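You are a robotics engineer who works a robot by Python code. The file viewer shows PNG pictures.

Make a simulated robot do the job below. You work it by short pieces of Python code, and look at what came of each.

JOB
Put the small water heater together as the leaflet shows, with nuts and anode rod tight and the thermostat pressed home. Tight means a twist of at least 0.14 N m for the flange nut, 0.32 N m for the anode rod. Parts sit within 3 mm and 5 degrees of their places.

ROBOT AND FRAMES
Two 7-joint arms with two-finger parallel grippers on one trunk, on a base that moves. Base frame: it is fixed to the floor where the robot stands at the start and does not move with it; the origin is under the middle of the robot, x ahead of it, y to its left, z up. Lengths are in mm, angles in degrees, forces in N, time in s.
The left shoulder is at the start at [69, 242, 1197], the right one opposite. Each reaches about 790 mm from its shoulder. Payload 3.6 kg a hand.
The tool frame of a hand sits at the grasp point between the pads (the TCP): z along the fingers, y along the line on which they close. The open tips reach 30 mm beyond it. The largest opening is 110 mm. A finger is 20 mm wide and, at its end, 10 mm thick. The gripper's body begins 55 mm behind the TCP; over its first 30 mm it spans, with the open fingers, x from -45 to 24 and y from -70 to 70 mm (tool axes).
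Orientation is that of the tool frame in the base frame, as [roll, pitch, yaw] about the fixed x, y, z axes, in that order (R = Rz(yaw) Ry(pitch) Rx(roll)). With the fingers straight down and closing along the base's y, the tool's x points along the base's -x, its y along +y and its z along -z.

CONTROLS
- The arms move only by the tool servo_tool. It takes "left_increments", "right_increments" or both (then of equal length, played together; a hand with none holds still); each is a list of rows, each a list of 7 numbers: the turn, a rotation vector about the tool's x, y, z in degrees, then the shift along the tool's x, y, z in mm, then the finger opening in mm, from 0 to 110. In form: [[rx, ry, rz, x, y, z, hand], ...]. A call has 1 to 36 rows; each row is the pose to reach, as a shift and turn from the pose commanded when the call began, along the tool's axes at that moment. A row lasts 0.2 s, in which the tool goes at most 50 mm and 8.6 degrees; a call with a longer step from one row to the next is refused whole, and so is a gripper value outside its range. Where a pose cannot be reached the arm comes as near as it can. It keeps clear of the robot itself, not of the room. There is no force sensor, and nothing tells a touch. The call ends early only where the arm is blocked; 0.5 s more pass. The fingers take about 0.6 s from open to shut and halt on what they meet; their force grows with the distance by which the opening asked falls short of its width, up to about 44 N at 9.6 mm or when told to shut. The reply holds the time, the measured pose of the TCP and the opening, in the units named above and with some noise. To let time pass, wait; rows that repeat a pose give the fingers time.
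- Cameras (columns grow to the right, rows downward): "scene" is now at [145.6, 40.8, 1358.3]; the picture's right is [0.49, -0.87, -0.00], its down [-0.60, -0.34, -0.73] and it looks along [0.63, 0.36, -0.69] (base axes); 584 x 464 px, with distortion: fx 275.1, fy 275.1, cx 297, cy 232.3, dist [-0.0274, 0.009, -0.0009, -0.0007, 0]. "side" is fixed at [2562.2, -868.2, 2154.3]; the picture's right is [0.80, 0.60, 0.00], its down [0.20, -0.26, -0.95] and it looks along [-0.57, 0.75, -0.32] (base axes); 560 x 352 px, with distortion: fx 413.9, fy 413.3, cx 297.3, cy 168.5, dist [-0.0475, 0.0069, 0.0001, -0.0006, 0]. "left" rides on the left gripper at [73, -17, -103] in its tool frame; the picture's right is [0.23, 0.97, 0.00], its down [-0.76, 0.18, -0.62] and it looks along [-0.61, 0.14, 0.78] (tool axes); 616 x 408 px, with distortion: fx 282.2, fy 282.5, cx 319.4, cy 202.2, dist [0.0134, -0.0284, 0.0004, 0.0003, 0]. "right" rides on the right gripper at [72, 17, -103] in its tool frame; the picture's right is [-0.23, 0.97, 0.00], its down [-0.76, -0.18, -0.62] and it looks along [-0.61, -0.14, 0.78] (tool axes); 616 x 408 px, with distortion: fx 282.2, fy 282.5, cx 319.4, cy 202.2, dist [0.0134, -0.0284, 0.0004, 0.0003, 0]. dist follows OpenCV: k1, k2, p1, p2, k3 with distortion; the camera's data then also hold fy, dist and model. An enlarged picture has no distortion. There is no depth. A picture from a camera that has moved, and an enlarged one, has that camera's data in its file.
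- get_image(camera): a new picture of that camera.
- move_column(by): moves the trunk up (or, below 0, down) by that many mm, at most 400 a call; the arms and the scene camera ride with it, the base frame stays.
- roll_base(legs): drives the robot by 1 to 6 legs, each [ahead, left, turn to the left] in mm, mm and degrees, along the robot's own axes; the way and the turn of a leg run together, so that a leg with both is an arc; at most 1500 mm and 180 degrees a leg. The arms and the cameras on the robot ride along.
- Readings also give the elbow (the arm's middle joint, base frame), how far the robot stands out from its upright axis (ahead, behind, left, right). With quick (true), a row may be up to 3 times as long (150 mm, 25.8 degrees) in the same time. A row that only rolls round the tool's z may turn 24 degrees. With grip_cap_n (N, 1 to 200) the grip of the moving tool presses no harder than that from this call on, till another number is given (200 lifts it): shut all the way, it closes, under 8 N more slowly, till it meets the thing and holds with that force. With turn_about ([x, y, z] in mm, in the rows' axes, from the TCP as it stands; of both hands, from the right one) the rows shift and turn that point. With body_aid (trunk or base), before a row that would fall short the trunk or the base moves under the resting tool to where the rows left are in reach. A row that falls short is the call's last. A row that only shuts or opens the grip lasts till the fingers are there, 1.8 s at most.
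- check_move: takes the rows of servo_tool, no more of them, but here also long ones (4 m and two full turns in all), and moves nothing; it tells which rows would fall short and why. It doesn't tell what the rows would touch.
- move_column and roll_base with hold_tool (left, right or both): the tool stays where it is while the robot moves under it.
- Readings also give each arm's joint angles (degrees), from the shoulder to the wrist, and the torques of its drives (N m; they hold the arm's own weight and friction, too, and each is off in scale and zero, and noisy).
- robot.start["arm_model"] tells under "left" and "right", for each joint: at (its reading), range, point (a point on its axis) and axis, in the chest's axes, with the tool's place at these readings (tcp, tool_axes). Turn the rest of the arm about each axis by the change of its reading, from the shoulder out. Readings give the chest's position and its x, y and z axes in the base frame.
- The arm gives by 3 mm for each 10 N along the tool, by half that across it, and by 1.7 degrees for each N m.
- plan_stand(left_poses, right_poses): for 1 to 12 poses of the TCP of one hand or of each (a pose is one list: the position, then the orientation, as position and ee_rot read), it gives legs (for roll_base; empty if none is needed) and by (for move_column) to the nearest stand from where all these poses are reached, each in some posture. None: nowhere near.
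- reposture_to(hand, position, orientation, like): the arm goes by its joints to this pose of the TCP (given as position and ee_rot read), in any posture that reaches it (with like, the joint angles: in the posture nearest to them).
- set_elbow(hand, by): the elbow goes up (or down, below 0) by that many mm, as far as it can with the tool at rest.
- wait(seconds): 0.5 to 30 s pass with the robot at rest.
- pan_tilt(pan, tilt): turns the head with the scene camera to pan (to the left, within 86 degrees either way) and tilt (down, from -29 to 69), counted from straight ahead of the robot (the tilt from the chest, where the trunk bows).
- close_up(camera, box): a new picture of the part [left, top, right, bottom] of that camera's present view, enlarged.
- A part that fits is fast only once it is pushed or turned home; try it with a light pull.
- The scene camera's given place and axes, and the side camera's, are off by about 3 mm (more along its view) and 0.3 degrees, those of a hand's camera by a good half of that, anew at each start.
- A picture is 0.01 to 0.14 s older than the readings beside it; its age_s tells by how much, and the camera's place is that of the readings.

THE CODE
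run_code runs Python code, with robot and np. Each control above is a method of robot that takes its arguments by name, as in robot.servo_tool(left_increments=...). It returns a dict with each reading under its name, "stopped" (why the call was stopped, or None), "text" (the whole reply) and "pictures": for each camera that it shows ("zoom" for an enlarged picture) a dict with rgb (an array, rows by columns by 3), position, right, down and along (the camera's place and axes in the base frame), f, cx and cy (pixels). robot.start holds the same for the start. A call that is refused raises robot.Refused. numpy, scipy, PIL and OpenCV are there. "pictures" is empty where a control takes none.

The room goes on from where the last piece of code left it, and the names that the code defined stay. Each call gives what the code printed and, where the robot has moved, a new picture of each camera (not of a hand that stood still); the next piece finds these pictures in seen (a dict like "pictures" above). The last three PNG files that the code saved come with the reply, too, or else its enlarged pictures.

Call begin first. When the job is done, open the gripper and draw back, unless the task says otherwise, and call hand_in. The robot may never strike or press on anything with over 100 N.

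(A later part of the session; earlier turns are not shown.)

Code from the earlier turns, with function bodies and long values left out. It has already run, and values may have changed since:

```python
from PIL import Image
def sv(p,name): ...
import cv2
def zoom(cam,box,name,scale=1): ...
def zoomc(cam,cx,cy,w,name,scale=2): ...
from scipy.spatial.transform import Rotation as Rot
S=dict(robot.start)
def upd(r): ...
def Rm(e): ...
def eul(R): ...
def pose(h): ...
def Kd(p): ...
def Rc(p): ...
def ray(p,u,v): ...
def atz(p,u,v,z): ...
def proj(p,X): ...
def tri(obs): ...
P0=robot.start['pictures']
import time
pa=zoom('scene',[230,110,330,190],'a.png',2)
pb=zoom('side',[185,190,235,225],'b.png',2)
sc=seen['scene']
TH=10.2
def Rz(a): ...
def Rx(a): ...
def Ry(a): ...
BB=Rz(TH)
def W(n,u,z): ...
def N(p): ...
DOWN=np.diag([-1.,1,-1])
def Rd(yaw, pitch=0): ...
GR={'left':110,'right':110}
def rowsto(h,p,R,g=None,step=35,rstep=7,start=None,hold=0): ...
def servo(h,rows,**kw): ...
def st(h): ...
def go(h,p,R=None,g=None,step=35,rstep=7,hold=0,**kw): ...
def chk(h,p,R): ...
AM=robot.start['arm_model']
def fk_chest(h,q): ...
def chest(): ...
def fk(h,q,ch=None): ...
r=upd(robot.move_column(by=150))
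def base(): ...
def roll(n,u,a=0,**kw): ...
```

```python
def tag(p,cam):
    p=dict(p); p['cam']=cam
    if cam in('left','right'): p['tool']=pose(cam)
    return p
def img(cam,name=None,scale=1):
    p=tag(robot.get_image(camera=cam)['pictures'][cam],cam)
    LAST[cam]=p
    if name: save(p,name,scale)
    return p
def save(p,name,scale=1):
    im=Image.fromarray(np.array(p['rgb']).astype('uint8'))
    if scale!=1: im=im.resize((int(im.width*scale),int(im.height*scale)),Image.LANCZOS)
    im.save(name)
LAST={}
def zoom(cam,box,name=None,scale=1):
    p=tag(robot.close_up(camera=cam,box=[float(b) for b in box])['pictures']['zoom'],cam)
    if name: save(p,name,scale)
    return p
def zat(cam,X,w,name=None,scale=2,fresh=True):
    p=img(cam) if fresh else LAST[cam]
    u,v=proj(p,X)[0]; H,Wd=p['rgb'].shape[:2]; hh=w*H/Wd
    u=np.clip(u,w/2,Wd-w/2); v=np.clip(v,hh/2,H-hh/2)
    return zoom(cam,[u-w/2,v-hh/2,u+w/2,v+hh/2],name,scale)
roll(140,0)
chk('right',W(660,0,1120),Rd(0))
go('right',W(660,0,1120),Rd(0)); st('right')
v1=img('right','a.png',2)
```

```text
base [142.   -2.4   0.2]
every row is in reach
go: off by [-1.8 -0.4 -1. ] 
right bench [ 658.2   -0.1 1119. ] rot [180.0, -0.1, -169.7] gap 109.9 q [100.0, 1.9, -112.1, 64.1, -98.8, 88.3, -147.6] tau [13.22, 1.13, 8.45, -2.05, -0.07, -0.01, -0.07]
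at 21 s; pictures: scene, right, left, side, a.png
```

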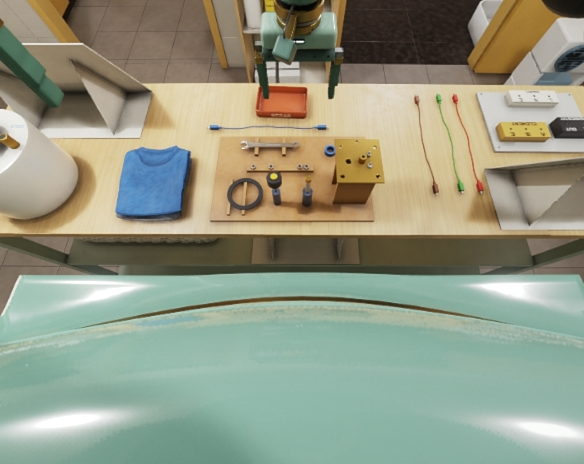

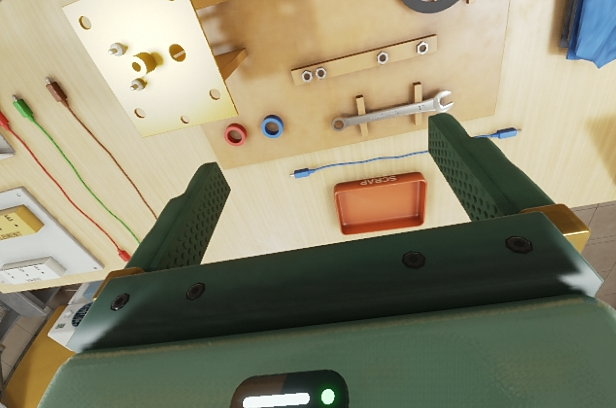

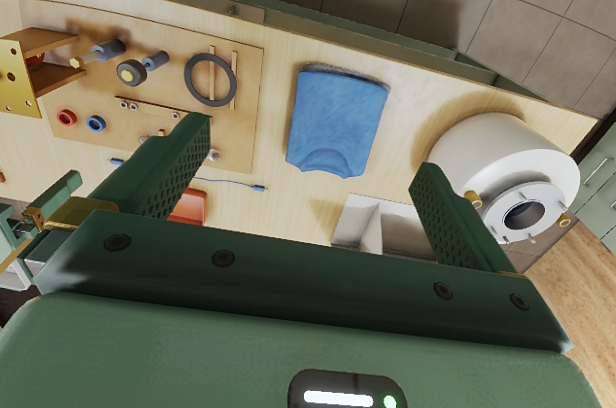

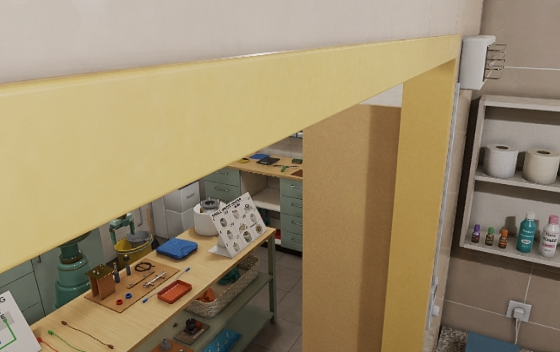

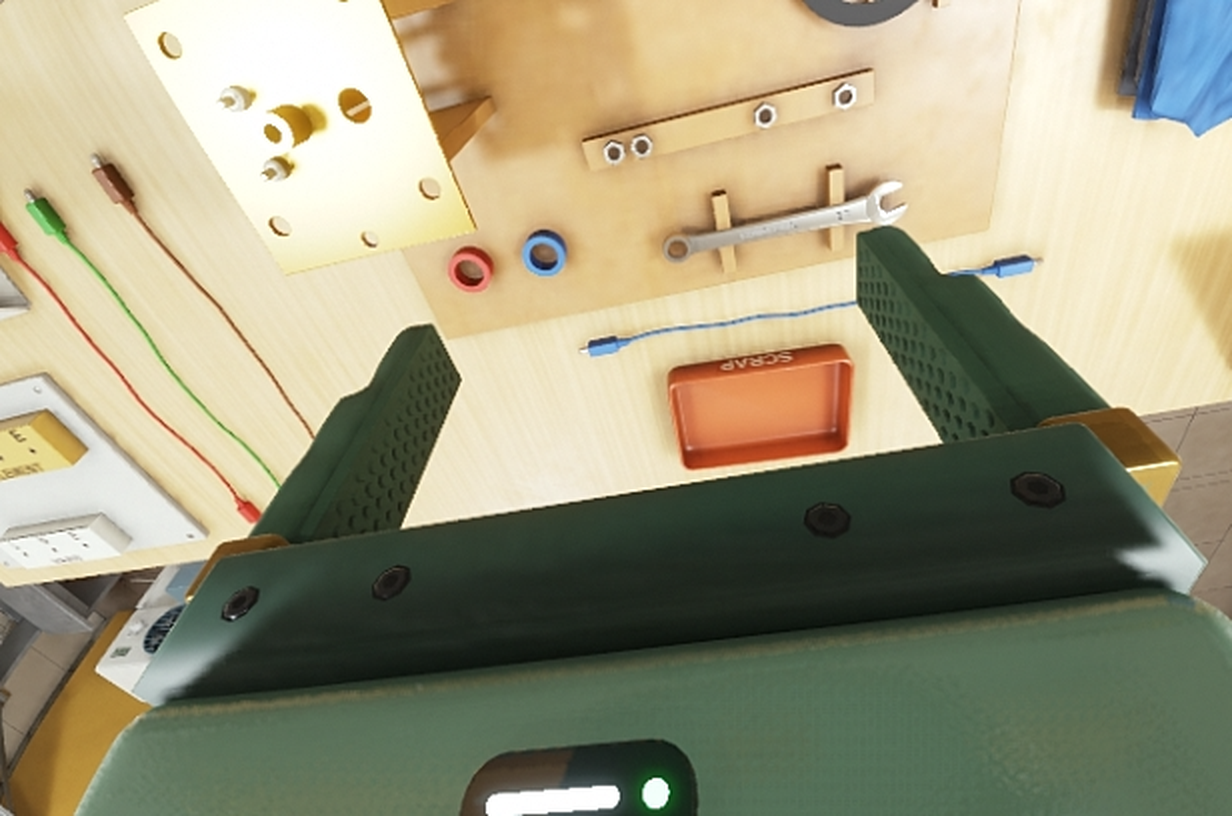

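```python
from PIL import ImageDraw
def ortho(p,n,u,z,half=50,res=8,grid=10,name=None,marks=()):
    hn,hu=(half,half) if np.isscalar(half) else half
    Hh,Ww=int(2*hn*res),int(2*hu*res)
    jj,ii=np.meshgrid(np.arange(Ww),np.arange(Hh))
    nn=n+hn-(ii+.5)/res; uu=u+hu-(jj+.5)/res
    X=np.stack([nn,uu,np.full_like(nn,z)],-1).reshape(-1,3)@BB.T
    uv=projf(p,X).reshape(Hh,Ww,2).astype('float32')
    im=cv2.remap(np.array(p['rgb']).astype('uint8'),uv[...,0],uv[...,1],cv2.INTER_CUBIC)
    if not grid: return im
    I=Image.fromarray(im); d=ImageDraw.Draw(I,'RGBA')
    for a in np.arange(np.ceil((n-hn)/grid)*grid,n+hn,grid):
        y=(n+hn-a)*res; d.line([0,y,Ww,y],fill=(0,255,255,70)); d.text((2,y),'%d'%a,fill=(255,0,255,255))
    for a in np.arange(np.ceil((u-hu)/grid)*grid,u+hu,grid):
        x=(u+hu-a)*res; d.line([x,0,x,Hh],fill=(0,255,255,70)); d.text((x+2,2),'%d'%a,fill=(255,0,255,255))
    for (a,b,r_) in marks:
        x=(u+hu-b)*res;y=(n+hn-a)*res; d.ellipse([x-r_*res,y-r_*res,x+r_*res,y+r_*res],outline=(0,255,0,255))
    if name: I.save(name)
    return np.array(I)
def projf(p,X):
    K,d=Kd(p); Xc=(np.atleast_2d(X)-np.array(p['position']))@Rc(p)
    x=Xc[:,0]/Xc[:,2];y=Xc[:,1]/Xc[:,2];r2=x*x+y*y
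    k=1+d[0]*r2+d[1]*r2**2+d[4]*r2**3
    xd=x*k+2*d[2]*x*y+d[3]*(r2+2*x*x); yd=y*k+d[2]*(r2+2*y*y)+2*d[3]*x*y
    return np.stack([K[0,0]*xd+K[0,2],K[1,1]*yd+K[1,2]],-1)
go('right',W(540,20,1090),Rd(0)); st('right')
v2=img('right','a.png',2)
go('right',W(600,60,1090),Rd(-90)); st('right')
v3=img('right','b.png',2)
```

```text
go: off by [2.8 3.8 0.5] 
right bench [ 543.4   23.2 1090.5] rot [180.0, 0.2, -169.8] gap 109.9 q [100.4, 5.4, -111.7, 93.0, -106.2, 81.5, -118.4] tau [11.07, 0.79, 9.86, -1.22, 0.14, 0.14, -0.14]
go: off by [-2.5 -3.5  1.1] 
right bench [ 596.9   57.  1091.1] rot [-179.6, 0.2, 100.3] gap 109.9 q [93.8, -1.8, -105.4, 72.0, -110.3, 90.5, -43.9] tau [11.9, -0.09, 9.2, -1.34, -0.03, -0.04, -0.15]
at 25 s; pictures: scene, right, side, a.png, b.png
```

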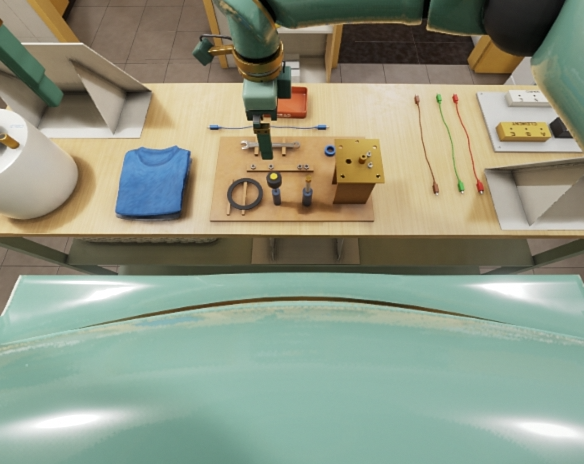

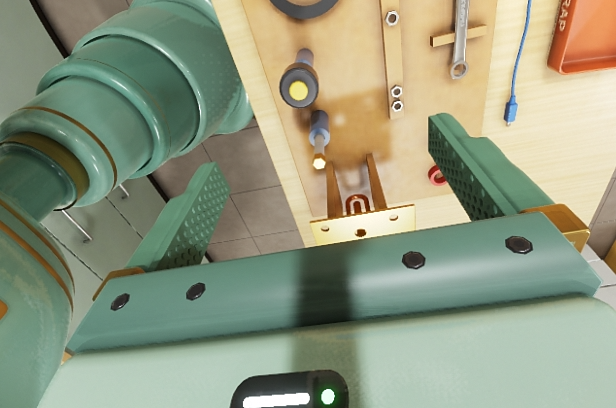

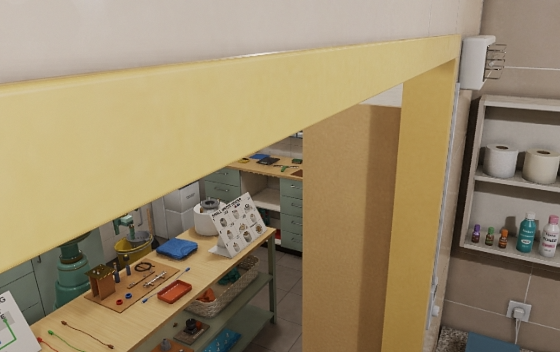

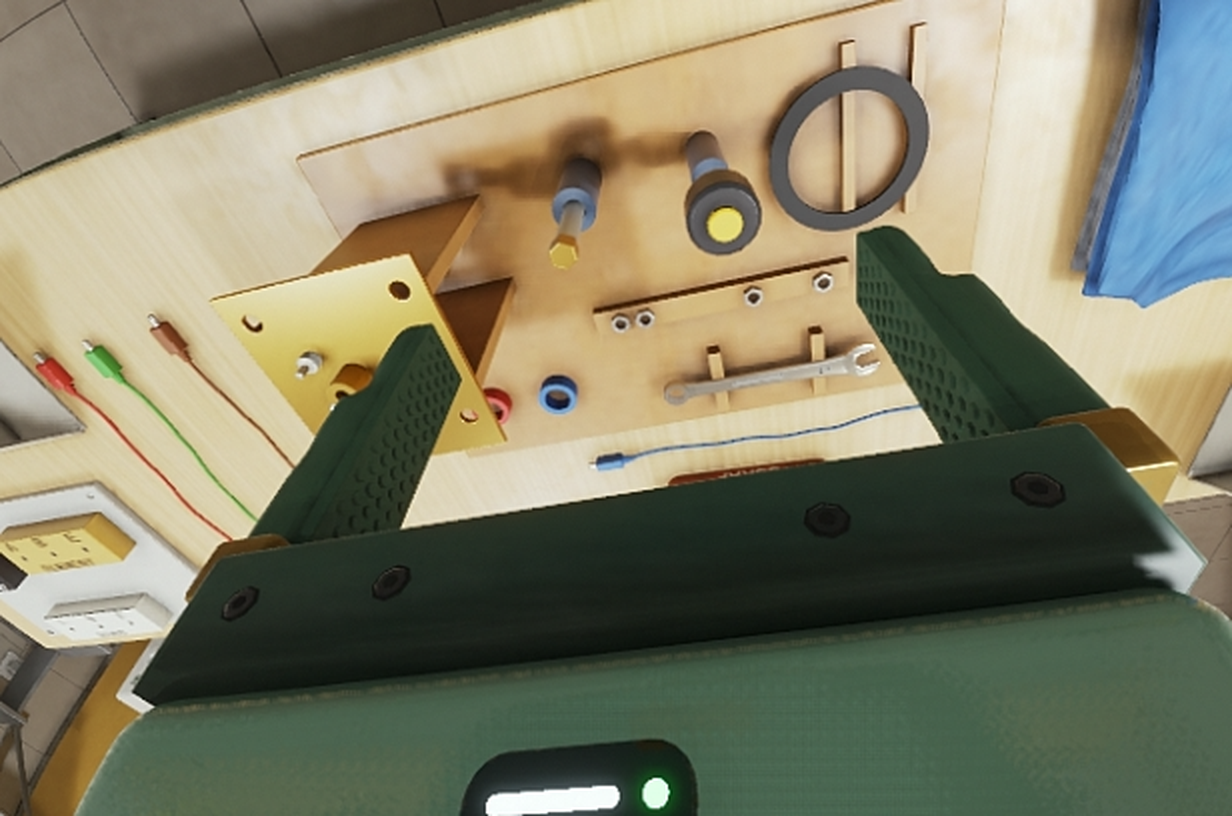

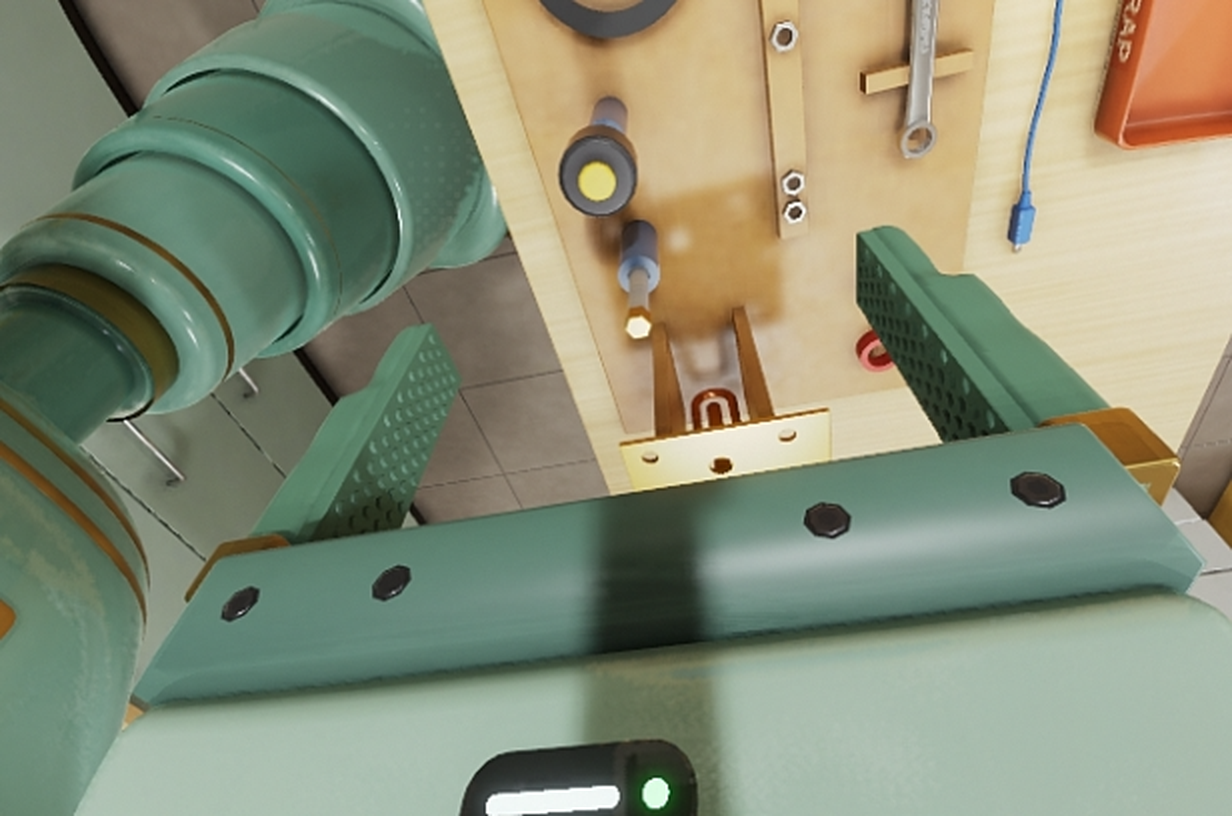

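```python
def wt(s=0.5): return upd(robot.wait(seconds=s))
for i in range(2): wt(); st('right')
p0,R0=pose('right')
for d in [(0,0,-20),(0,0,20),(20,0,0),(-20,0,0),(0,20,0),(0,-20,0),(2,0,0),(2,0,0),(-2,0,0),(-2,0,0)]:
    t=S['time_s'];servo('right',[[0,0,0,*d,110]]); a=R0.T@(pose('right')[0]-p0); t1=S['time_s']; wt(); print(d,a.round(1),(R0.T@(pose('right')[0]-p0)).round(1),round(t1-t,1),S['right_ee_rot'])
F={'nut1':[(v1,614,152),(v2,620,323),(v3,794,212)],'nut2':[(v1,642,146),(v2,645,319),(v3,793,183)],'nut3':[(v1,765,115),(v2,753,297),(v3,784,36)],'nut4':[(v1,845,96),(v2,823,283)],
'blue':[(v1,543,253),(v2,558,396)],'thermo':[(v2,724,225),(v3,597,181)],'anode':[(v2,563,255),(v3,638,324)],'h1':[(v1,430,188),(v2,469,415),(v3,787,435)],'h2':[(v2,400,290),(v3,650,457)],'h3':[(v1,170,45),(v2,252,323)],'ring':[(v1,678,247),(v2,677,394),(v3,918,139)]}
for k,o in F.items():
    X,e=tri([(p,u/2-.25,v/2-.25) for p,u,v in o]); print(k,N(X).round(1),e.round(1))
```

```text
right bench [ 597.2   57.  1090.8] rot [-179.8, 0.1, 100.4] gap 109.9 q [93.7, -1.8, -105.5, 72.0, -110.3, 90.4, -44.1] tau [12.12, 0.64, 9.16, -0.56, 0.01, 0.03, -0.16]
right bench [ 597.2   57.  1090.8] rot [-179.8, 0.1, 100.4] gap 109.9 q [93.8, -1.8, -105.5, 72.0, -110.3, 90.4, -44.1] tau [12.15, 0.3, 9.16, -0.82, 0.04, 0.07, -0.15]
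(0, 0, -20) [ -0.3  -1.3 -18. ] [  0.  -1. -18.] 0.6 [-179.8, 0.1, 99.9]
(0, 0, 20) [-0.  -0.4  2. ] [-0.  -0.4  1.9] 0.7 [-179.8, 0.1, 99.9]
(20, 0, 0) [19.9 -2.1  1.6] [20.4 -2.1  1.6] 0.7 [-179.8, 0.1, 100.0]
(-20, 0, 0) [-0.  -0.9 -0.3] [-0.2 -1.1 -0.2] 0.8 [-179.8, 0.1, 99.9]
(0, 20, 0) [-0.1 19.6  2.1] [-1.  19.7  0.3] 0.6 [-179.7, 0.0, 100.0]
(0, -20, 0) [-0.1 -0.2  0.8] [ 0.1 -0.2  1. ] 0.5 [-180.0, 0.0, 99.9]
(2, 0, 0) [1.1 0.3 1.2] [1.1 0.3 1.6] 0.7 [-180.0, 0.0, 100.0]
(2, 0, 0) [ 3.8 -0.1  1.5] [ 3.7 -0.1  1.6] 0.4 [-180.0, 0.0, 100.0]
(-2, 0, 0) [ 1.2 -0.2  1.4] [ 1.3 -0.2  1.3] 0.5 [-180.0, 0.0, 99.9]
(-2, 0, 0) [0.1 0.7 1.1] [0.2 0.6 1.1] 0.5 [-180.0, 0.0, 99.9]
nut1 [681.5 -25.1 822.5] [1.8 1.3 1.6]
nut2 [681.9  -5.9 823.3] [1.7 1.2 1.5]
nut3 [681.9  75.1 823. ] [1.8 1.3 1.5]
nut4 [681.1 125.2 824.1] [1.5 1.5]
blue [739.5 -94.5 817.9] [0.5 0.5]
thermo [577.4  53.8 934.2] [0.2 0.2]
anode [577.5 -26.1 926.4] [0.2 0.2]
h1 [ 646.4 -100.1  951.7] [1.3 1.  1.7]
h2 [ 567.1 -101.1  951.2] [0.7 0.7]
h3 [ 565.9 -178.7  952.3] [0.6 0.6]
ring [756.1   4.4 824.8] [2.1 1.3 2.3]
at 37 s; pictures: scene, side
```

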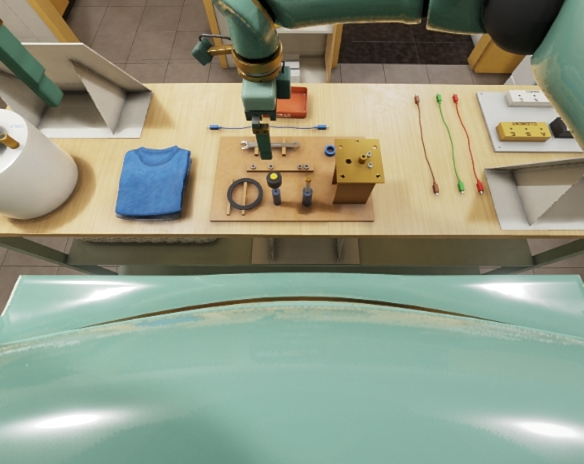

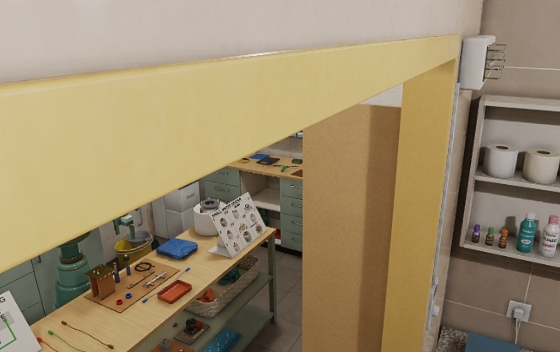

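```python
def gray(im): return cv2.cvtColor(im,cv2.COLOR_RGB2GRAY).astype('float32')
def shift(a,b,m=40):
    t=a[m:-m,m:-m]; r=cv2.matchTemplate(b,t,cv2.TM_CCOEFF_NORMED); _,mx,_,(x,y)=cv2.minMaxLoc(r)
    def sub(f,i):
        if i==0 or i==len(f)-1: return i
        return i+0.5*(f[i-1]-f[i+1])/(f[i-1]-2*f[i]+f[i+1])
    return sub(r[y],x)-m,sub(r[:,x],y)-m,mx
X=W(681.7,-15,823)
ref=None;cmd=np.zeros(3);p0,R0=pose('right')
for d in [(0,0,0),(2,0,0),(2,0,0),(-2,0,0),(-2,0,0),(0,0,0),(0,1,0),(0,1,0),(0,-1,0),(0,-1,0),(0,0,0),(10,0,0),(-10,0,0),(0,10,0),(0,-10,0)]:
    servo('right',[[0,0,0,*d,110]]*2); wt(); cmd+=d
    z=zat('right',X,110); o=gray(ortho(z,681.7,-15,823,half=25,res=8,grid=0))
    if ref is None: ref=o
    sx,sy,mx=shift(ref,o); app=np.array([-sy/8,-sx/8,0])
    meas=R0.T@(pose('right')[0]-p0)
    print(cmd,'meas',meas.round(1),'apparent shift(tool axes)',(R0.T@BB@app).round(2),round(mx,2),S['right_ee_rot'],S['right_joint angles'])
ortho(z,681.7,-15,823,half=25,res=16,grid=5,name='a.png');
```

```text
[0. 0. 0.] meas [ 0.1 -0.1  0. ] apparent shift(tool axes) [-0.  0. -0.] 1.0 [-180.0, 0.0, 100.0] [94.1, -2.0, -105.9, 72.0, -109.7, 89.9, -43.2]
[2. 0. 0.] meas [ 1.2 -0.7  0.1] apparent shift(tool axes) [-0.54 -0.87  0.  ] 1.0 [-180.0, 0.0, 100.0] [94.0, -2.3, -105.9, 71.6, -109.7, 89.9, -43.4]
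[4. 0. 0.] meas [ 2.6 -0.   1.3] apparent shift(tool axes) [-0.24  0.35 -0.  ] 0.99 [-180.0, 0.0, 100.0] [93.9, -2.8, -105.9, 71.0, -109.6, 90.0, -43.6]
[2. 0. 0.] meas [ 2.5 -0.2  0.6] apparent shift(tool axes) [-0.89  0.18 -0.  ] 1.0 [-180.0, 0.0, 99.9] [94.0, -2.5, -105.9, 71.3, -109.6, 90.0, -43.5]
[0. 0. 0.] meas [ 0.6 -1.2  0.2] apparent shift(tool axes) [-1.09  0.04 -0.  ] 1.0 [-180.0, 0.0, 99.9] [94.0, -2.2, -105.9, 71.8, -109.7, 89.9, -43.3]
[0. 0. 0.] meas [ 0.6 -1.2  0.2] apparent shift(tool axes) [-1.1   0.14 -0.  ] 1.0 [-180.0, 0.0, 100.0] [94.0, -2.2, -105.9, 71.8, -109.7, 89.9, -43.3]
[0. 1. 0.] meas [-1.   2.5 -0.3] apparent shift(tool axes) [-0.74 -1.21  0.  ] 1.0 [-180.0, 0.0, 100.0] [94.1, -2.1, -105.9, 71.5, -109.6, 89.9, -43.6]
[0. 2. 0.] meas [-0.7  0.5  0.3] apparent shift(tool axes) [-0.26  0.58 -0.  ] 1.0 [-180.0, 0.0, 100.0] [94.0, -2.2, -106.0, 71.3, -109.6, 89.9, -43.8]
[0. 1. 0.] meas [0.9 1.2 0.1] apparent shift(tool axes) [-0.14 -0.49  0.  ] 1.0 [-180.0, 0.0, 99.9] [94.1, -2.2, -105.9, 71.5, -109.6, 89.9, -43.7]
[0. 0. 0.] meas [-0.8 -1.3  0.4] apparent shift(tool axes) [-0.4   0.58 -0.  ] 1.0 [-180.0, 0.0, 99.9] [94.0, -2.1, -105.9, 71.9, -109.7, 89.9, -43.3]
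[0. 0. 0.] meas [-0.7 -1.2  0.4] apparent shift(tool axes) [-0.41  0.53 -0.  ] 1.0 [-180.0, 0.0, 100.0] [94.0, -2.1, -105.9, 71.9, -109.7, 89.9, -43.3]
[10.  0.  0.] meas [ 9.1 -0.1 -0.3] apparent shift(tool axes) [-0.82 -2.07  0.  ] 0.99 [-180.0, 0.0, 100.0] [94.0, -3.8, -105.8, 70.1, -109.4, 90.2, -43.5]
[0. 0. 0.] meas [-0.1 -0.5 -0.6] apparent shift(tool axes) [-0.89  0.11 -0.  ] 1.0 [-179.9, 0.0, 100.0] [94.2, -2.0, -106.0, 71.9, -109.5, 89.9, -43.4]
[ 0. 10.  0.] meas [-1.8  9.8  0.6] apparent shift(tool axes) [ 0.67 -0.64  0.  ] 0.99 [-179.8, 0.0, 100.0] [93.9, -2.8, -106.2, 68.9, -109.0, 90.0, -45.8]
[0. 0. 0.] meas [0.9 0.7 1. ] apparent shift(tool axes) [-0.88 -0.09  0.  ] 1.0 [-179.9, 0.0, 99.9] [94.1, -2.3, -106.1, 71.5, -109.4, 89.7, -43.5]
at 53 s; pictures: scene, side, a.png
```

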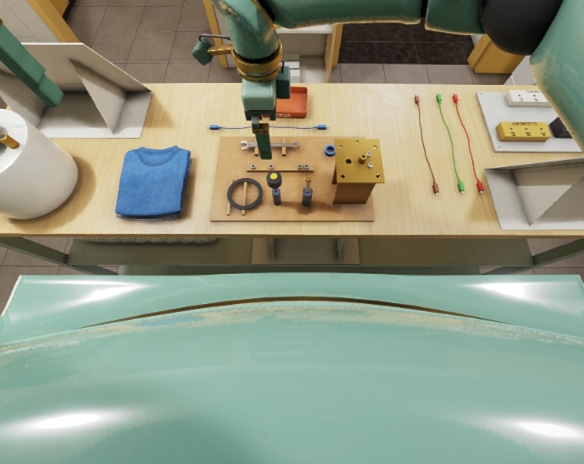

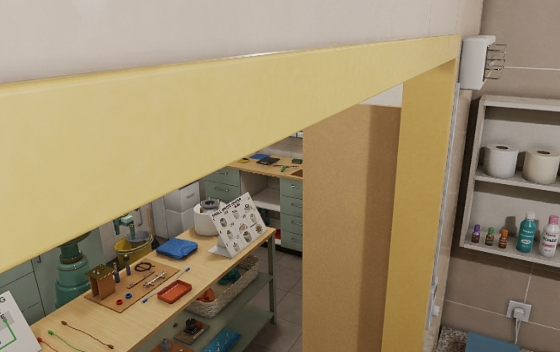

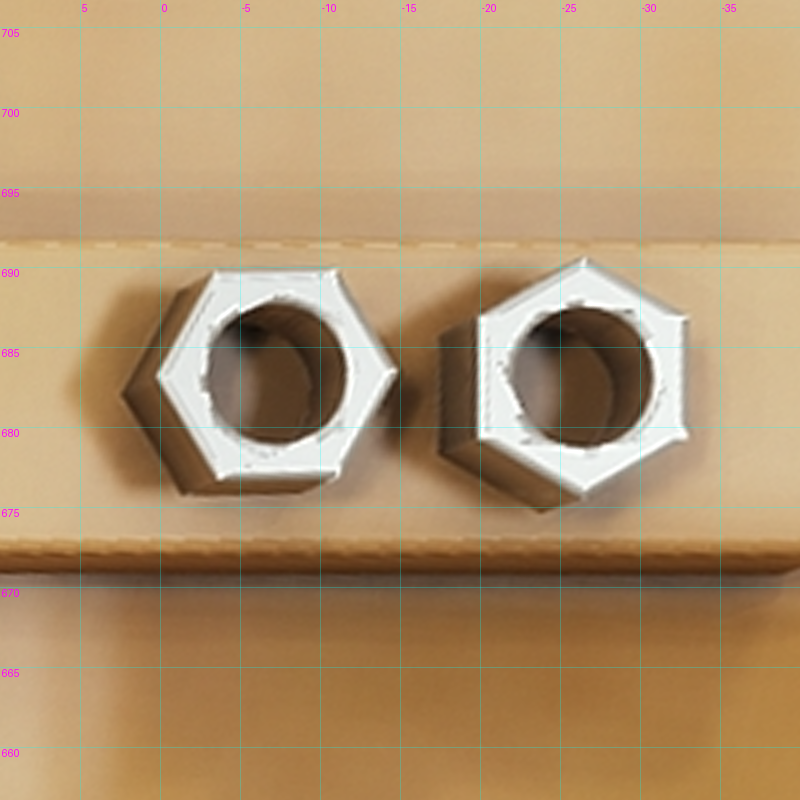

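```python
ref=None;cmd=np.zeros(3);p0,R0=pose('right');f0=fk('right',S['right_joint angles'])[0]
p=img('right');u,v=proj(p,X)[0];box=[u-55,v-36,u+55,v+36]
for d in [(0,0,0),(2,0,0),(2,0,0),(-2,0,0),(-2,0,0),(0,1,0),(0,1,0),(0,-1,0),(0,-1,0),(.5,0,0),(.5,0,0),(-.5,0,0),(-.5,0,0),(5,0,0),(-5,0,0),(0,5,0),(0,-5,0)]:
    servo('right',[[0,0,0,*d,110]]*2); wt(); cmd+=d
    z=zoom('right',box)
    if ref is None: z0=z
    zz=dict(z0);zz['rgb']=z['rgb']
    o=gray(ortho(zz,683,-17,823,half=(22,32),res=8,grid=0))
    if ref is None: ref=o
    sx,sy,mx=shift(ref,o,70); app=np.array([sy/8,sx/8,0])
    meas=R0.T@(pose('right')[0]-p0)
    print(cmd,'meas',meas.round(1),'img',(R0.T@BB@app).round(2),'fk',(R0.T@(fk('right',S['right_joint angles'])[0]-f0)).round(1),'cam',(R0.T@(z['position']-z0['position'])).round(1),S['chest position'])
```

```text
[0. 0. 0.] meas [0.1 0.  0.1] img [ 0.  0. -0.] fk [-0.   0.1  0. ] cam [0. 0. 0.] [154.4, 27.9, 1348.5]
[2. 0. 0.] meas [ 1.6  0.3 -0.8] img [ 1.07  0.52 -0.  ] fk [ 0.6  1.1 -0.2] cam [ 0.7  2.4 -0.1] [154.4, 27.9, 1348.5]
[4. 0. 0.] meas [ 3.8 -1.  -0.8] img [ 3.59 -0.21  0.  ] fk [2.9 0.1 0.4] cam [2.8 0.3 0.6] [154.3, 27.9, 1348.5]
[2. 0. 0.] meas [ 1.3 -0.9 -0.1] img [ 1.82 -0.82  0.  ] fk [ 1.7 -0.8  0.7] cam [2.  0.1 0.4] [154.4, 27.8, 1348.5]
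[0. 0. 0.] meas [-0.9 -1.  -1.3] img [-0.23 -0.17  0.  ] fk [-0.7  0.   0.1] cam [-1.3 -0.3 -0.2] [154.4, 27.8, 1348.5]
[0. 1. 0.] meas [-1.8  0.4 -2. ] img [-0.79  0.64 -0.  ] fk [-0.8  0.9 -0. ] cam [-0.8  1.4 -0.1] [154.4, 27.9, 1348.5]
[0. 2. 0.] meas [-0.2 -0.   0.5] img [-0.32  1.09 -0.  ] fk [-0.4  1.5 -0.2] cam [-0.5  1.7  0.3] [154.4, 27.9, 1348.5]
[0. 1. 0.] meas [-0.3 -0.1  0.4] img [-0.45  1.15 -0.  ] fk [-0.4  1.5 -0.2] cam [-0.5  1.8  0.3] [154.4, 27.9, 1348.5]
[0. 0. 0.] meas [-2.3 -1.7 -0.8] img [-1.58 -0.21  0.  ] fk [-1.6 -0.1 -0.5] cam [-2.   0.5 -0.3] [154.4, 27.8, 1348.5]
[0.5 0.  0. ] meas [-0.1 -0.1 -0.4] img [ 0.    0.04 -0.  ] fk [-0.   0.1  0. ] cam [-0.3  0.9  1.6] [154.4, 27.9, 1348.5]
[1. 0. 0.] meas [ 0.5 -1.  -0.6] img [-0.07 -0.37  0.  ] fk [ 0.2 -0.  -0.6] cam [-0.4  0.9  0.1] [154.4, 27.9, 1348.5]
[0.5 0.  0. ] meas [ 0.5 -1.  -0.5] img [-0.02 -0.41  0.  ] fk [ 0.2 -0.  -0.6] cam [-0.3  0.9  0.1] [154.4, 27.9, 1348.5]
[0. 0. 0.] meas [-1.9 -1.8 -1.4] img [-1.12 -0.39  0.  ] fk [-0.8 -0.7 -0.4] cam [-1.5  1.4 -0.4] [154.4, 27.9, 1348.5]
[5. 0. 0.] meas [ 4.3 -0.3 -2.2] img [ 4.   0.1 -0. ] fk [ 4.  -0.2 -0.5] cam [ 4.   0.8 -0.4] [154.4, 27.8, 1348.5]
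[0. 0. 0.] meas [-1.6 -0.9 -1.8] img [-1.4  0.1 -0. ] fk [-0.9  0.  -1.2] cam [-1.8  1.6 -0.7] [154.4, 27.8, 1348.5]
[0. 5. 0.] meas [-0.8  3.3 -0.8] img [-0.68  4.44 -0.01] fk [-0.9  4.3 -0.3] cam [-1.4  5.1 -0.7] [154.4, 27.9, 1348.5]
[0. 0. 0.] meas [-0.8 -0.6 -1.2] img [-1.49 -0.18  0.  ] fk [-1.8 -0.3 -0. ] cam [-1.1  1.5  0.2] [154.3, 27.8, 1348.5]
at 70 s; pictures: scene, side, 178_zoom.png, 181_zoom.png, 184_zoom.png
```

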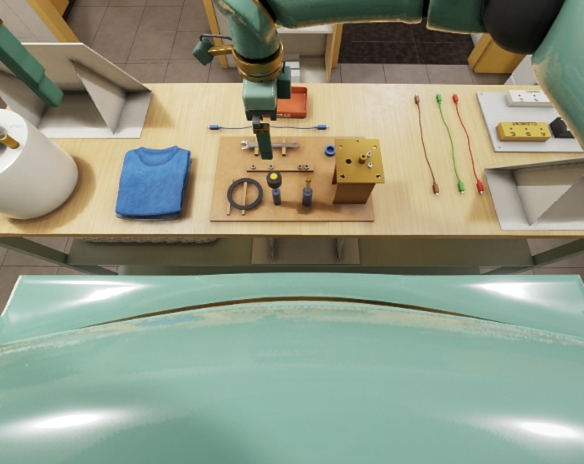

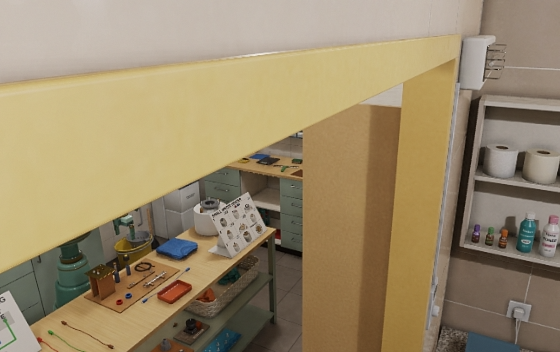

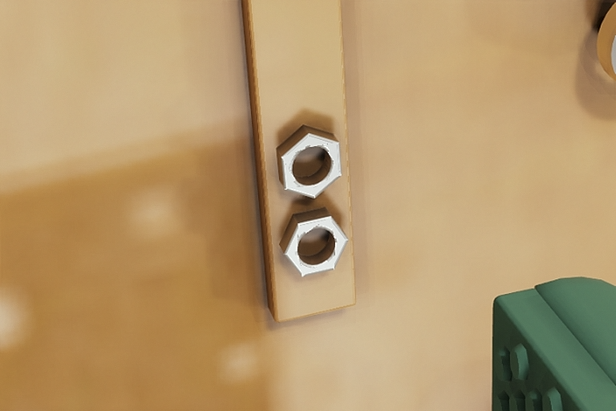

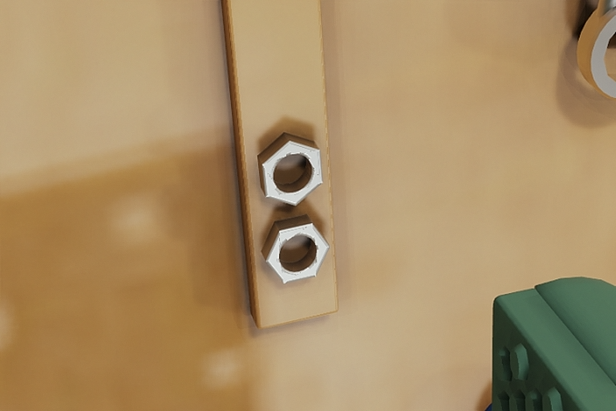

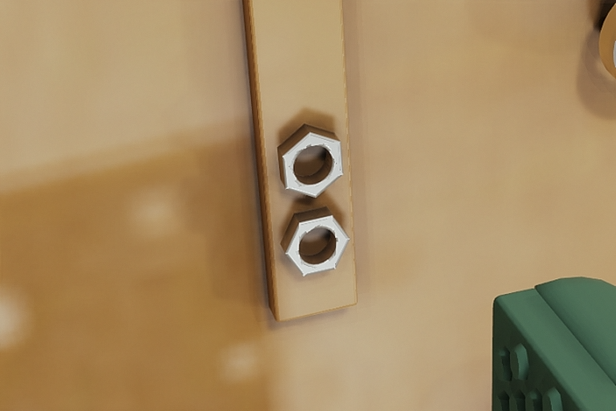

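```python
LOG=[]
def upd(r):
    for k,v in r.items():
        if k not in('pictures','text'): S[k]=v
    if 'left_position' in r: LOG.append({k:v for k,v in r.items() if k not in('pictures','text')})
    return r
def tag(p,cam):
    p=dict(p); p['cam']=cam; p['S']=dict(S)
    return p
CMD={}
def setcmd(h): CMD[h]=pose(h)
def servo(h,rows,**kw):
    r=upd(robot.servo_tool(**{h+'_increments':[list(map(float,x)) for x in rows]},**kw)); GR[h]=rows[-1][6]
    if r['stopped']: print('STOPPED',r['stopped']); CMD[h]=pose(h)
    elif h in CMD:
        p,R=CMD[h]; a=np.array(rows[-1],float); CMD[h]=(p+R@a[3:6],R@Rot.from_rotvec(a[:3],degrees=True).as_matrix())
    return r
def go(h,p,R=None,g=None,step=35,rstep=7,hold=1,fresh=True,**kw):
    if fresh or h not in CMD: CMD[h]=pose(h)
    if R is None: R=CMD[h][1]
    while True:
        rows=rowsto(h,p,R,g,step,rstep,hold=hold,start=CMD[h])
        r=servo(h,rows[:36],**kw)
        if len(rows)<=36 or r['stopped']: break
    p1,R1=pose(h); e=np.linalg.norm(p1-p)
    if e>3: print('go: off by',N(p1-p).round(1), r['text'][:300] if e>6 else '')
    return r
def spin(h,a,dz=0,g=None,per=20,hold=0,**kw):  # a>0 = clockwise seen from above
    n=max(1,int(np.ceil(abs(a)/per))); g=GR[h] if g is None else g
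    rows=[[0,0,a*i/n,0,0,dz*i/n,g] for i in range(1,n+1)]
    return servo(h,rows+[rows[-1]]*hold,**kw)
FE={'nut1':[681.5,-25.1,823],'nut2':[681.9,-5.9,823],'nut3':[681.9,75.1,823],'nut4':[681.1,125.2,823],'thermo':[577.4,53.8,934.2],'anode':[577.5,-26.1,926.4]}
def visible(p,X):
    u,v=projf(p,W(*X))[0]
    return 20<u<596 and 15<v<250 and ((W(*X)-p['position'])@p['along'])>0
VIEWS=[]
def collect(h,FE,g=None):
    wt(); p=img(h); out={'full':p}
    for k,X in FE.items():
        if visible(p,X): out[k]=zat(h,W(*X),103,fresh=False)
    VIEWS.append(out); return out
t0=time.time()
go('right',W(640,45,1010),Rd(0))
collect('right',FE)
for i in range(6):
    spin('right',45); o=collect('right',FE); print(list(o)[1:],S['right_joint angles'])
print(time.time()-t0)
save(o['full'],'a.png')
```

```text
['nut1', 'nut2', 'nut3', 'nut4', 'thermo', 'anode'] [85.9, -7.4, -113.4, 52.9, -104.2, 80.8, -98.4]
['nut1', 'nut2', 'nut3', 'thermo', 'anode'] [84.0, -6.7, -109.3, 53.0, -109.8, 83.3, -53.6]
['nut1', 'nut2', 'thermo', 'anode'] [82.8, -6.3, -106.8, 52.9, -113.0, 85.3, -9.7]
['nut3', 'nut4', 'thermo', 'anode'] [81.3, -6.1, -103.8, 52.4, -116.7, 87.4, 34.4]
['nut3', 'nut4', 'thermo', 'anode'] [78.5, -5.4, -98.2, 52.8, -123.9, 91.0, 77.6]
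['nut2', 'nut3', 'nut4', 'thermo'] [76.4, -5.3, -93.9, 52.5, -129.4, 94.1, 121.1]
32.11301898956299
at 83 s; pictures: scene, right, side, a.png
```

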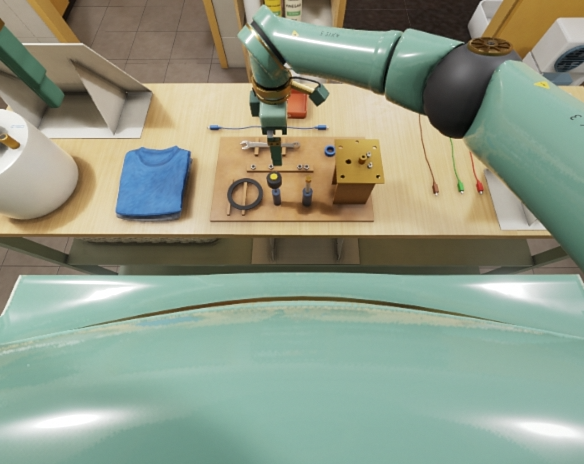

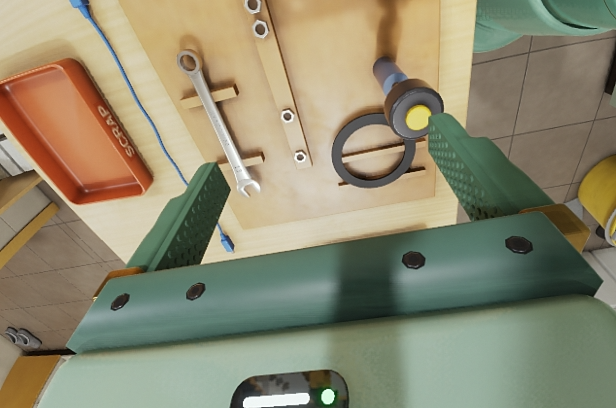

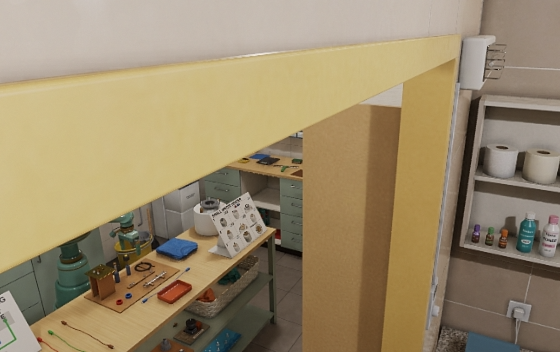

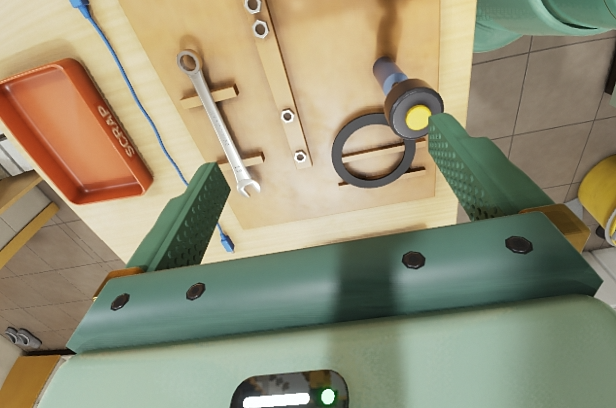

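```python
go('right',W(600,0,1150),None)
upd(robot.move_column(by=-90))
st('right');st('left')
roll(150,200)
go('right',W(690,70,1040),None); st('right')
go('right',W(700,65,940),None); st('right')
o=collect('right',FE)
for i in range(6):
    spin('right',-45); o=collect('right',FE); print(list(o)[1:],S['right_joint angles'])
save(o['full'],'a.png')
```

```text
right bench [ 598.6   -1.  1060.2] rot [-180.0, 0.0, -79.6] gap 109.9 q [96.2, 11.4, -92.5, 88.5, -122.8, 106.3, 133.2] tau [11.68, -0.06, 9.79, -0.41, 0.0, -0.01, -0.15]
left bench [ 471.   327.5 1192.3] rot [-180.0, 0.0, -169.7] gap 109.8 q [113.9, 75.7, -83.9, 128.0, 158.9, -134.3, 105.2] tau [7.8, -4.12, 6.16, -0.75, -0.03, 0.14, -0.08]
base [150.1 199.6  -0.3]
right bench [ 691.8   69.1 1038.4] rot [179.9, 0.0, -80.0] gap 109.9 q [95.4, 24.7, -95.8, 78.6, -120.3, 101.9, 112.1] tau [13.23, 0.61, 9.42, 0.56, -0.07, 0.14, -0.08]
right bench [699.5  65.7 940.2] rot [179.9, 0.0, -80.0] gap 109.9 q [84.6, 21.8, -96.7, 70.6, -123.1, 91.7, 112.7] tau [12.67, -0.06, 9.43, 1.24, -0.07, -0.03, -0.07]
['nut2', 'nut3', 'nut4'] [87.4, 21.4, -101.7, 70.8, -118.1, 88.2, 69.6]
['nut1', 'nut2', 'nut3', 'nut4'] [89.9, 20.8, -106.0, 70.7, -113.6, 85.1, 25.9]
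['nut1', 'nut2', 'nut3', 'nut4'] [91.9, 20.4, -109.6, 70.9, -109.6, 82.1, -18.4]
['nut1', 'nut2', 'nut3', 'nut4', 'thermo'] [93.7, 19.8, -112.8, 71.1, -106.2, 79.9, -62.5]
['nut1', 'nut2', 'nut3', 'thermo', 'anode'] [95.1, 19.1, -115.4, 70.9, -103.3, 78.0, -107.1]
['nut1', 'nut2', 'nut3', 'nut4'] [96.2, 18.7, -117.5, 71.0, -100.9, 76.4, -151.7]
at 101 s; pictures: scene, right, left, side, a.png
```

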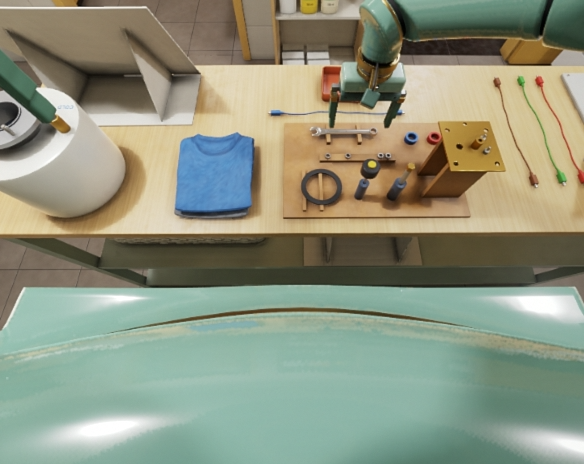

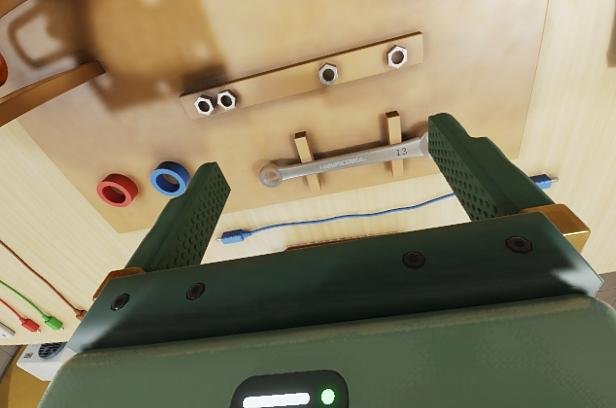

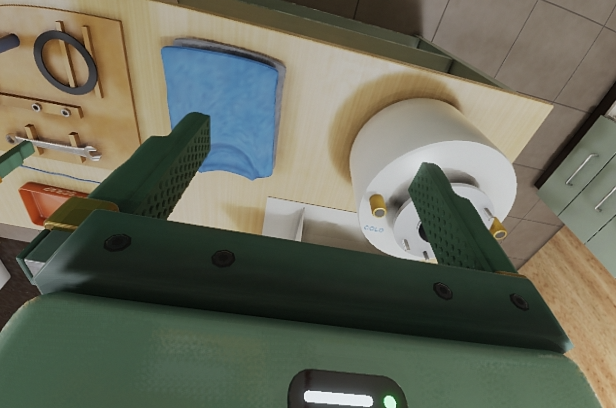

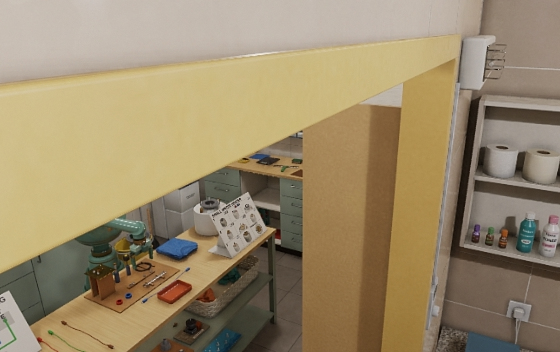

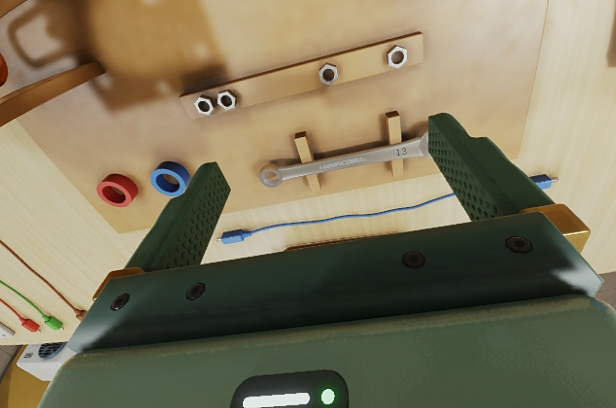

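```python
from scipy.ndimage import map_coordinates,gaussian_filter
from scipy.optimize import minimize
def circ(r,n=48):
    a=np.arange(n)*2*np.pi/n; nn=np.stack([np.cos(a),np.sin(a)],1); return nn*r,nn
def hexa(af,ang,m=8):
    P=[];Nn=[]
    for k in range(6):
        a=np.radians(ang+60*k); nn=np.array([np.cos(a),np.sin(a)]); t=np.array([-nn[1],nn[0]])
        for s in np.linspace(-.4,.4,m): P.append(nn*af/2+t*s*af*.577); Nn.append(nn)
    return np.array(P),np.array(Nn)
def edgefit(p,X,pts,nrm,search=5,res=10,sig=1.5,signed=0,chan=None):
    R_=np.abs(pts).max()+search+2
    im=ortho(p,X[0],X[1],X[2],half=R_,res=res,grid=0).astype('float32'); Hh=im.shape[0]
    if chan is not None: im=chan(im)[...,None]
    gn=np.stack([-gaussian_filter(im[...,c],sig,order=(1,0)) for c in range(im.shape[2])],-1)
    gu=np.stack([-gaussian_filter(im[...,c],sig,order=(0,1)) for c in range(im.shape[2])],-1)
    def score(D):
        D=np.atleast_2d(D); q=D[:,None,:]+pts[None]
        ii=(R_-q[...,0])*res-.5; jj=(R_-q[...,1])*res-.5
        g=np.stack([map_coordinates(gn[...,c],[ii,jj],order=1)*nrm[:,0]+map_coordinates(gu[...,c],[ii,jj],order=1)*nrm[:,1] for c in range(im.shape[2])],-1)
        s=np.linalg.norm(g,axis=-1) if not signed else np.maximum(signed*g.sum(-1),0)
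        return np.sqrt(s+1e-9).mean(1)
    g_=np.arange(-search,search+.01,.2); D=np.stack(np.meshgrid(g_,g_),-1).reshape(-1,2); s=score(D); d=D[s.argmax()]
    g_=np.arange(-.25,.251,.025); D=d+np.stack(np.meshgrid(g_,g_),-1).reshape(-1,2); s=score(D); d=D[s.argmax()]
    return np.array([X[0]+d[0],X[1]+d[1],X[2]]),s.max()
def patch(p,X,pts=None,half=12,res=5):
    im=ortho(p,X[0],X[1],X[2],half=half,res=res,grid=0).copy()
    if pts is not None:
        for q in pts[::2]:
            i,j=int((half-q[0])*res),int((half-q[1])*res)
            if 0<=i<im.shape[0] and 0<=j<im.shape[1]: im[i,j]=(255,0,0)
    return im
def montage(ims,cols,name):
    h=max(i.shape[0] for i in ims);w=max(i.shape[1] for i in ims);rows=-(-len(ims)//cols)
    M=np.zeros((rows*h,cols*w,3),'uint8')
    for k,i in enumerate(ims): M[k//cols*h:k//cols*h+i.shape[0],k%cols*w:k%cols*w+i.shape[1]]=i
    Image.fromarray(M).save(name)
ims=[]
for k in FE:
    for o in VIEWS[:7]: ims.append(patch(o[k],FE[k],half=14) if k in o else np.zeros((140,140,3),'uint8'))
montage(ims,7,'a.png')
```

```text
at 101 s; pictures: a.png
```

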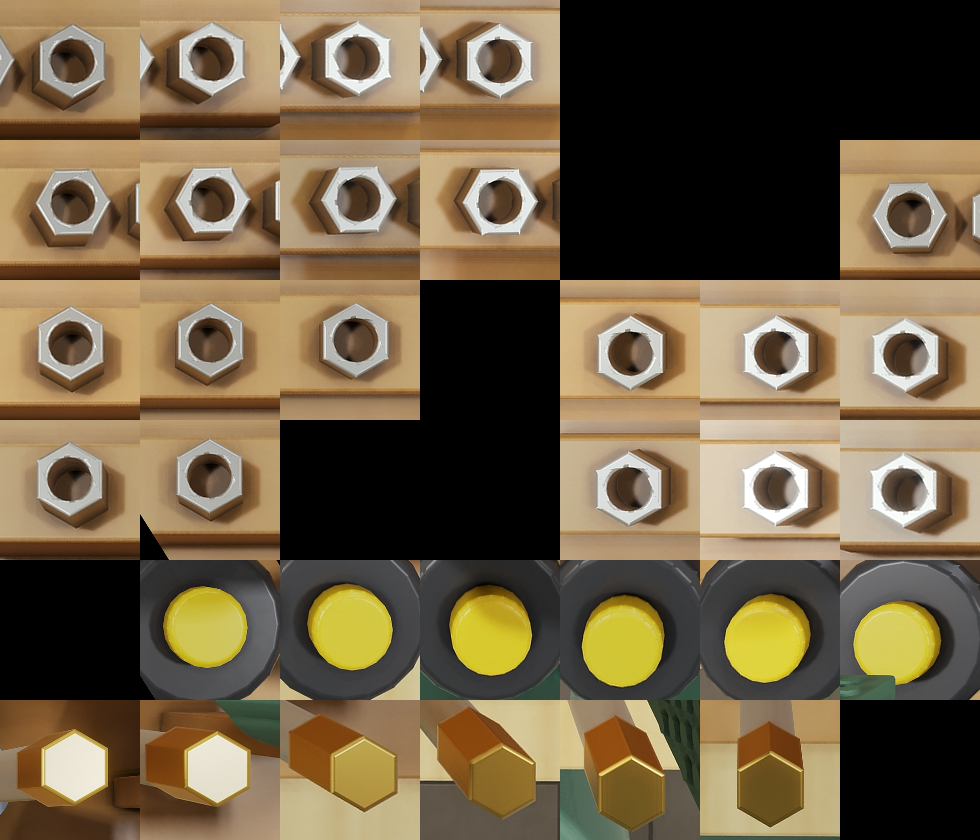

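```python
def nutmodel(ang):
    a,b=hexa(12.8,ang);c,d=circ(4.4,32); return np.vstack([a,c]),np.vstack([-b,d])
MOD={'nut1':nutmodel(90),'nut2':nutmodel(0),'nut3':nutmodel(90),'nut4':nutmodel(90),'anode':hexa(12.9,90,12),'thermo':circ(8.1)}
OBS=[];ims=[]
for vi,o in enumerate(VIEWS):
    for k in FE:
        if k not in o: continue
        pts,nr=MOD[k]
        if k.startswith('nut'): X,s=edgefit(o[k],FE[k],pts,nr,signed=1,chan=lambda im:im[...,2])
        elif k=='thermo': X,s=edgefit(o[k],FE[k],pts,nr,signed=-1,chan=lambda im:im[...,0]-im[...,2],sig=3)
        else: X,s=edgefit(o[k],FE[k],pts,nr)
        uv=projf(o[k],W(*X))[0]; xn=np.array([(uv[0]-o[k]['cx'])/o[k]['f'],(uv[1]-o[k]['cy'])/o[k]['f']])
        OBS.append((vi,k,xn,s)); im=patch(o[k],X,pts,half=10); cv2.putText(im,str(len(OBS)-1),(2,12),0,.4,(0,0,255)); ims.append(im)
montage(ims,11,'a.png')
# camera-in-tool as given
def camtool(p):
    h=p['cam'];t=np.array(p['S'][h+'_position']);R=Rm(p['S'][h+'_ee_rot']); return R.T@(p['position']-t),R.T@Rc(p)
ct=[camtool(o['full']) for o in VIEWS]
print(np.mean([c[0] for c in ct],0),np.std([c[0] for c in ct],0)); Rct0=Rot.from_matrix([c[1] for c in ct]).mean()
print([ (Rct0.inv()*Rot.from_matrix(c[1])).as_rotvec(degrees=True).round(2).tolist() for c in ct])
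def fkS(h,s): return fk(h,s[h+'_joint angles'],(np.array(s['chest position']),np.array(s['chest axes']).T))
for o in VIEWS:
    s=o['full']['S'];p,R,_=fkS('right',s); print(N(s['right_position']-p).round(1),Rot.from_matrix(Rm(s['right_ee_rot'])@R.T).as_rotvec(degrees=True).round(2))
```

```text
[  72.713   17.225 -103.502] [1.043 1.121 0.644]
[[0.08, 0.04, -0.12], [0.01, 0.27, 0.01], [-0.05, -0.01, -0.15], [0.08, 0.01, -0.08], [-0.06, -0.07, -0.04], [0.06, -0.02, 0.0], [-0.11, -0.05, 0.07], [-0.06, -0.04, -0.0], [0.07, 0.07, 0.09], [-0.01, -0.04, 0.19], [0.02, -0.13, 0.0], [0.03, -0.07, 0.06], [-0.14, 0.02, -0.05], [0.08, 0.02, 0.01]]
[ 0.7  0.8 -0.9] [-0.09 -0.09 -0.05]
[ 0.4  0.3 -0.5] [-0.07  0.05 -0.16]
[ 1.   0.4 -0.3] [-0.03 -0.08 -0.06]
[ 2.7 -0.2  1.2] [ 0.03 -0.05 -0.12]
[0.2 1.2 0.8] [-0.03 -0.02  0.03]
[ 1.   0.8 -1.5] [-0.05  0.11 -0.15]
[ 1.   0.8 -1.3] [-0.11 -0.02 -0.12]
[ 1.  -0.8 -0.5] [0.01 0.1  0.01]
[-0.4 -0.6 -1.1] [0.09 0.   0.11]
[-0.3 -0.5 -0.6] [0.01 0.   0.24]
[-0.1 -0.8 -0.8] [-0.18 -0.07  0.03]
[ 0.1 -1.9  0.4] [ 0.01 -0.    0.07]
[ 0.7 -1.3 -0.3] [0.06 0.1  0.01]
[ 0.2 -0.5 -0.1] [-0.07 -0.06  0.04]
at 101 s; pictures: a.png
```

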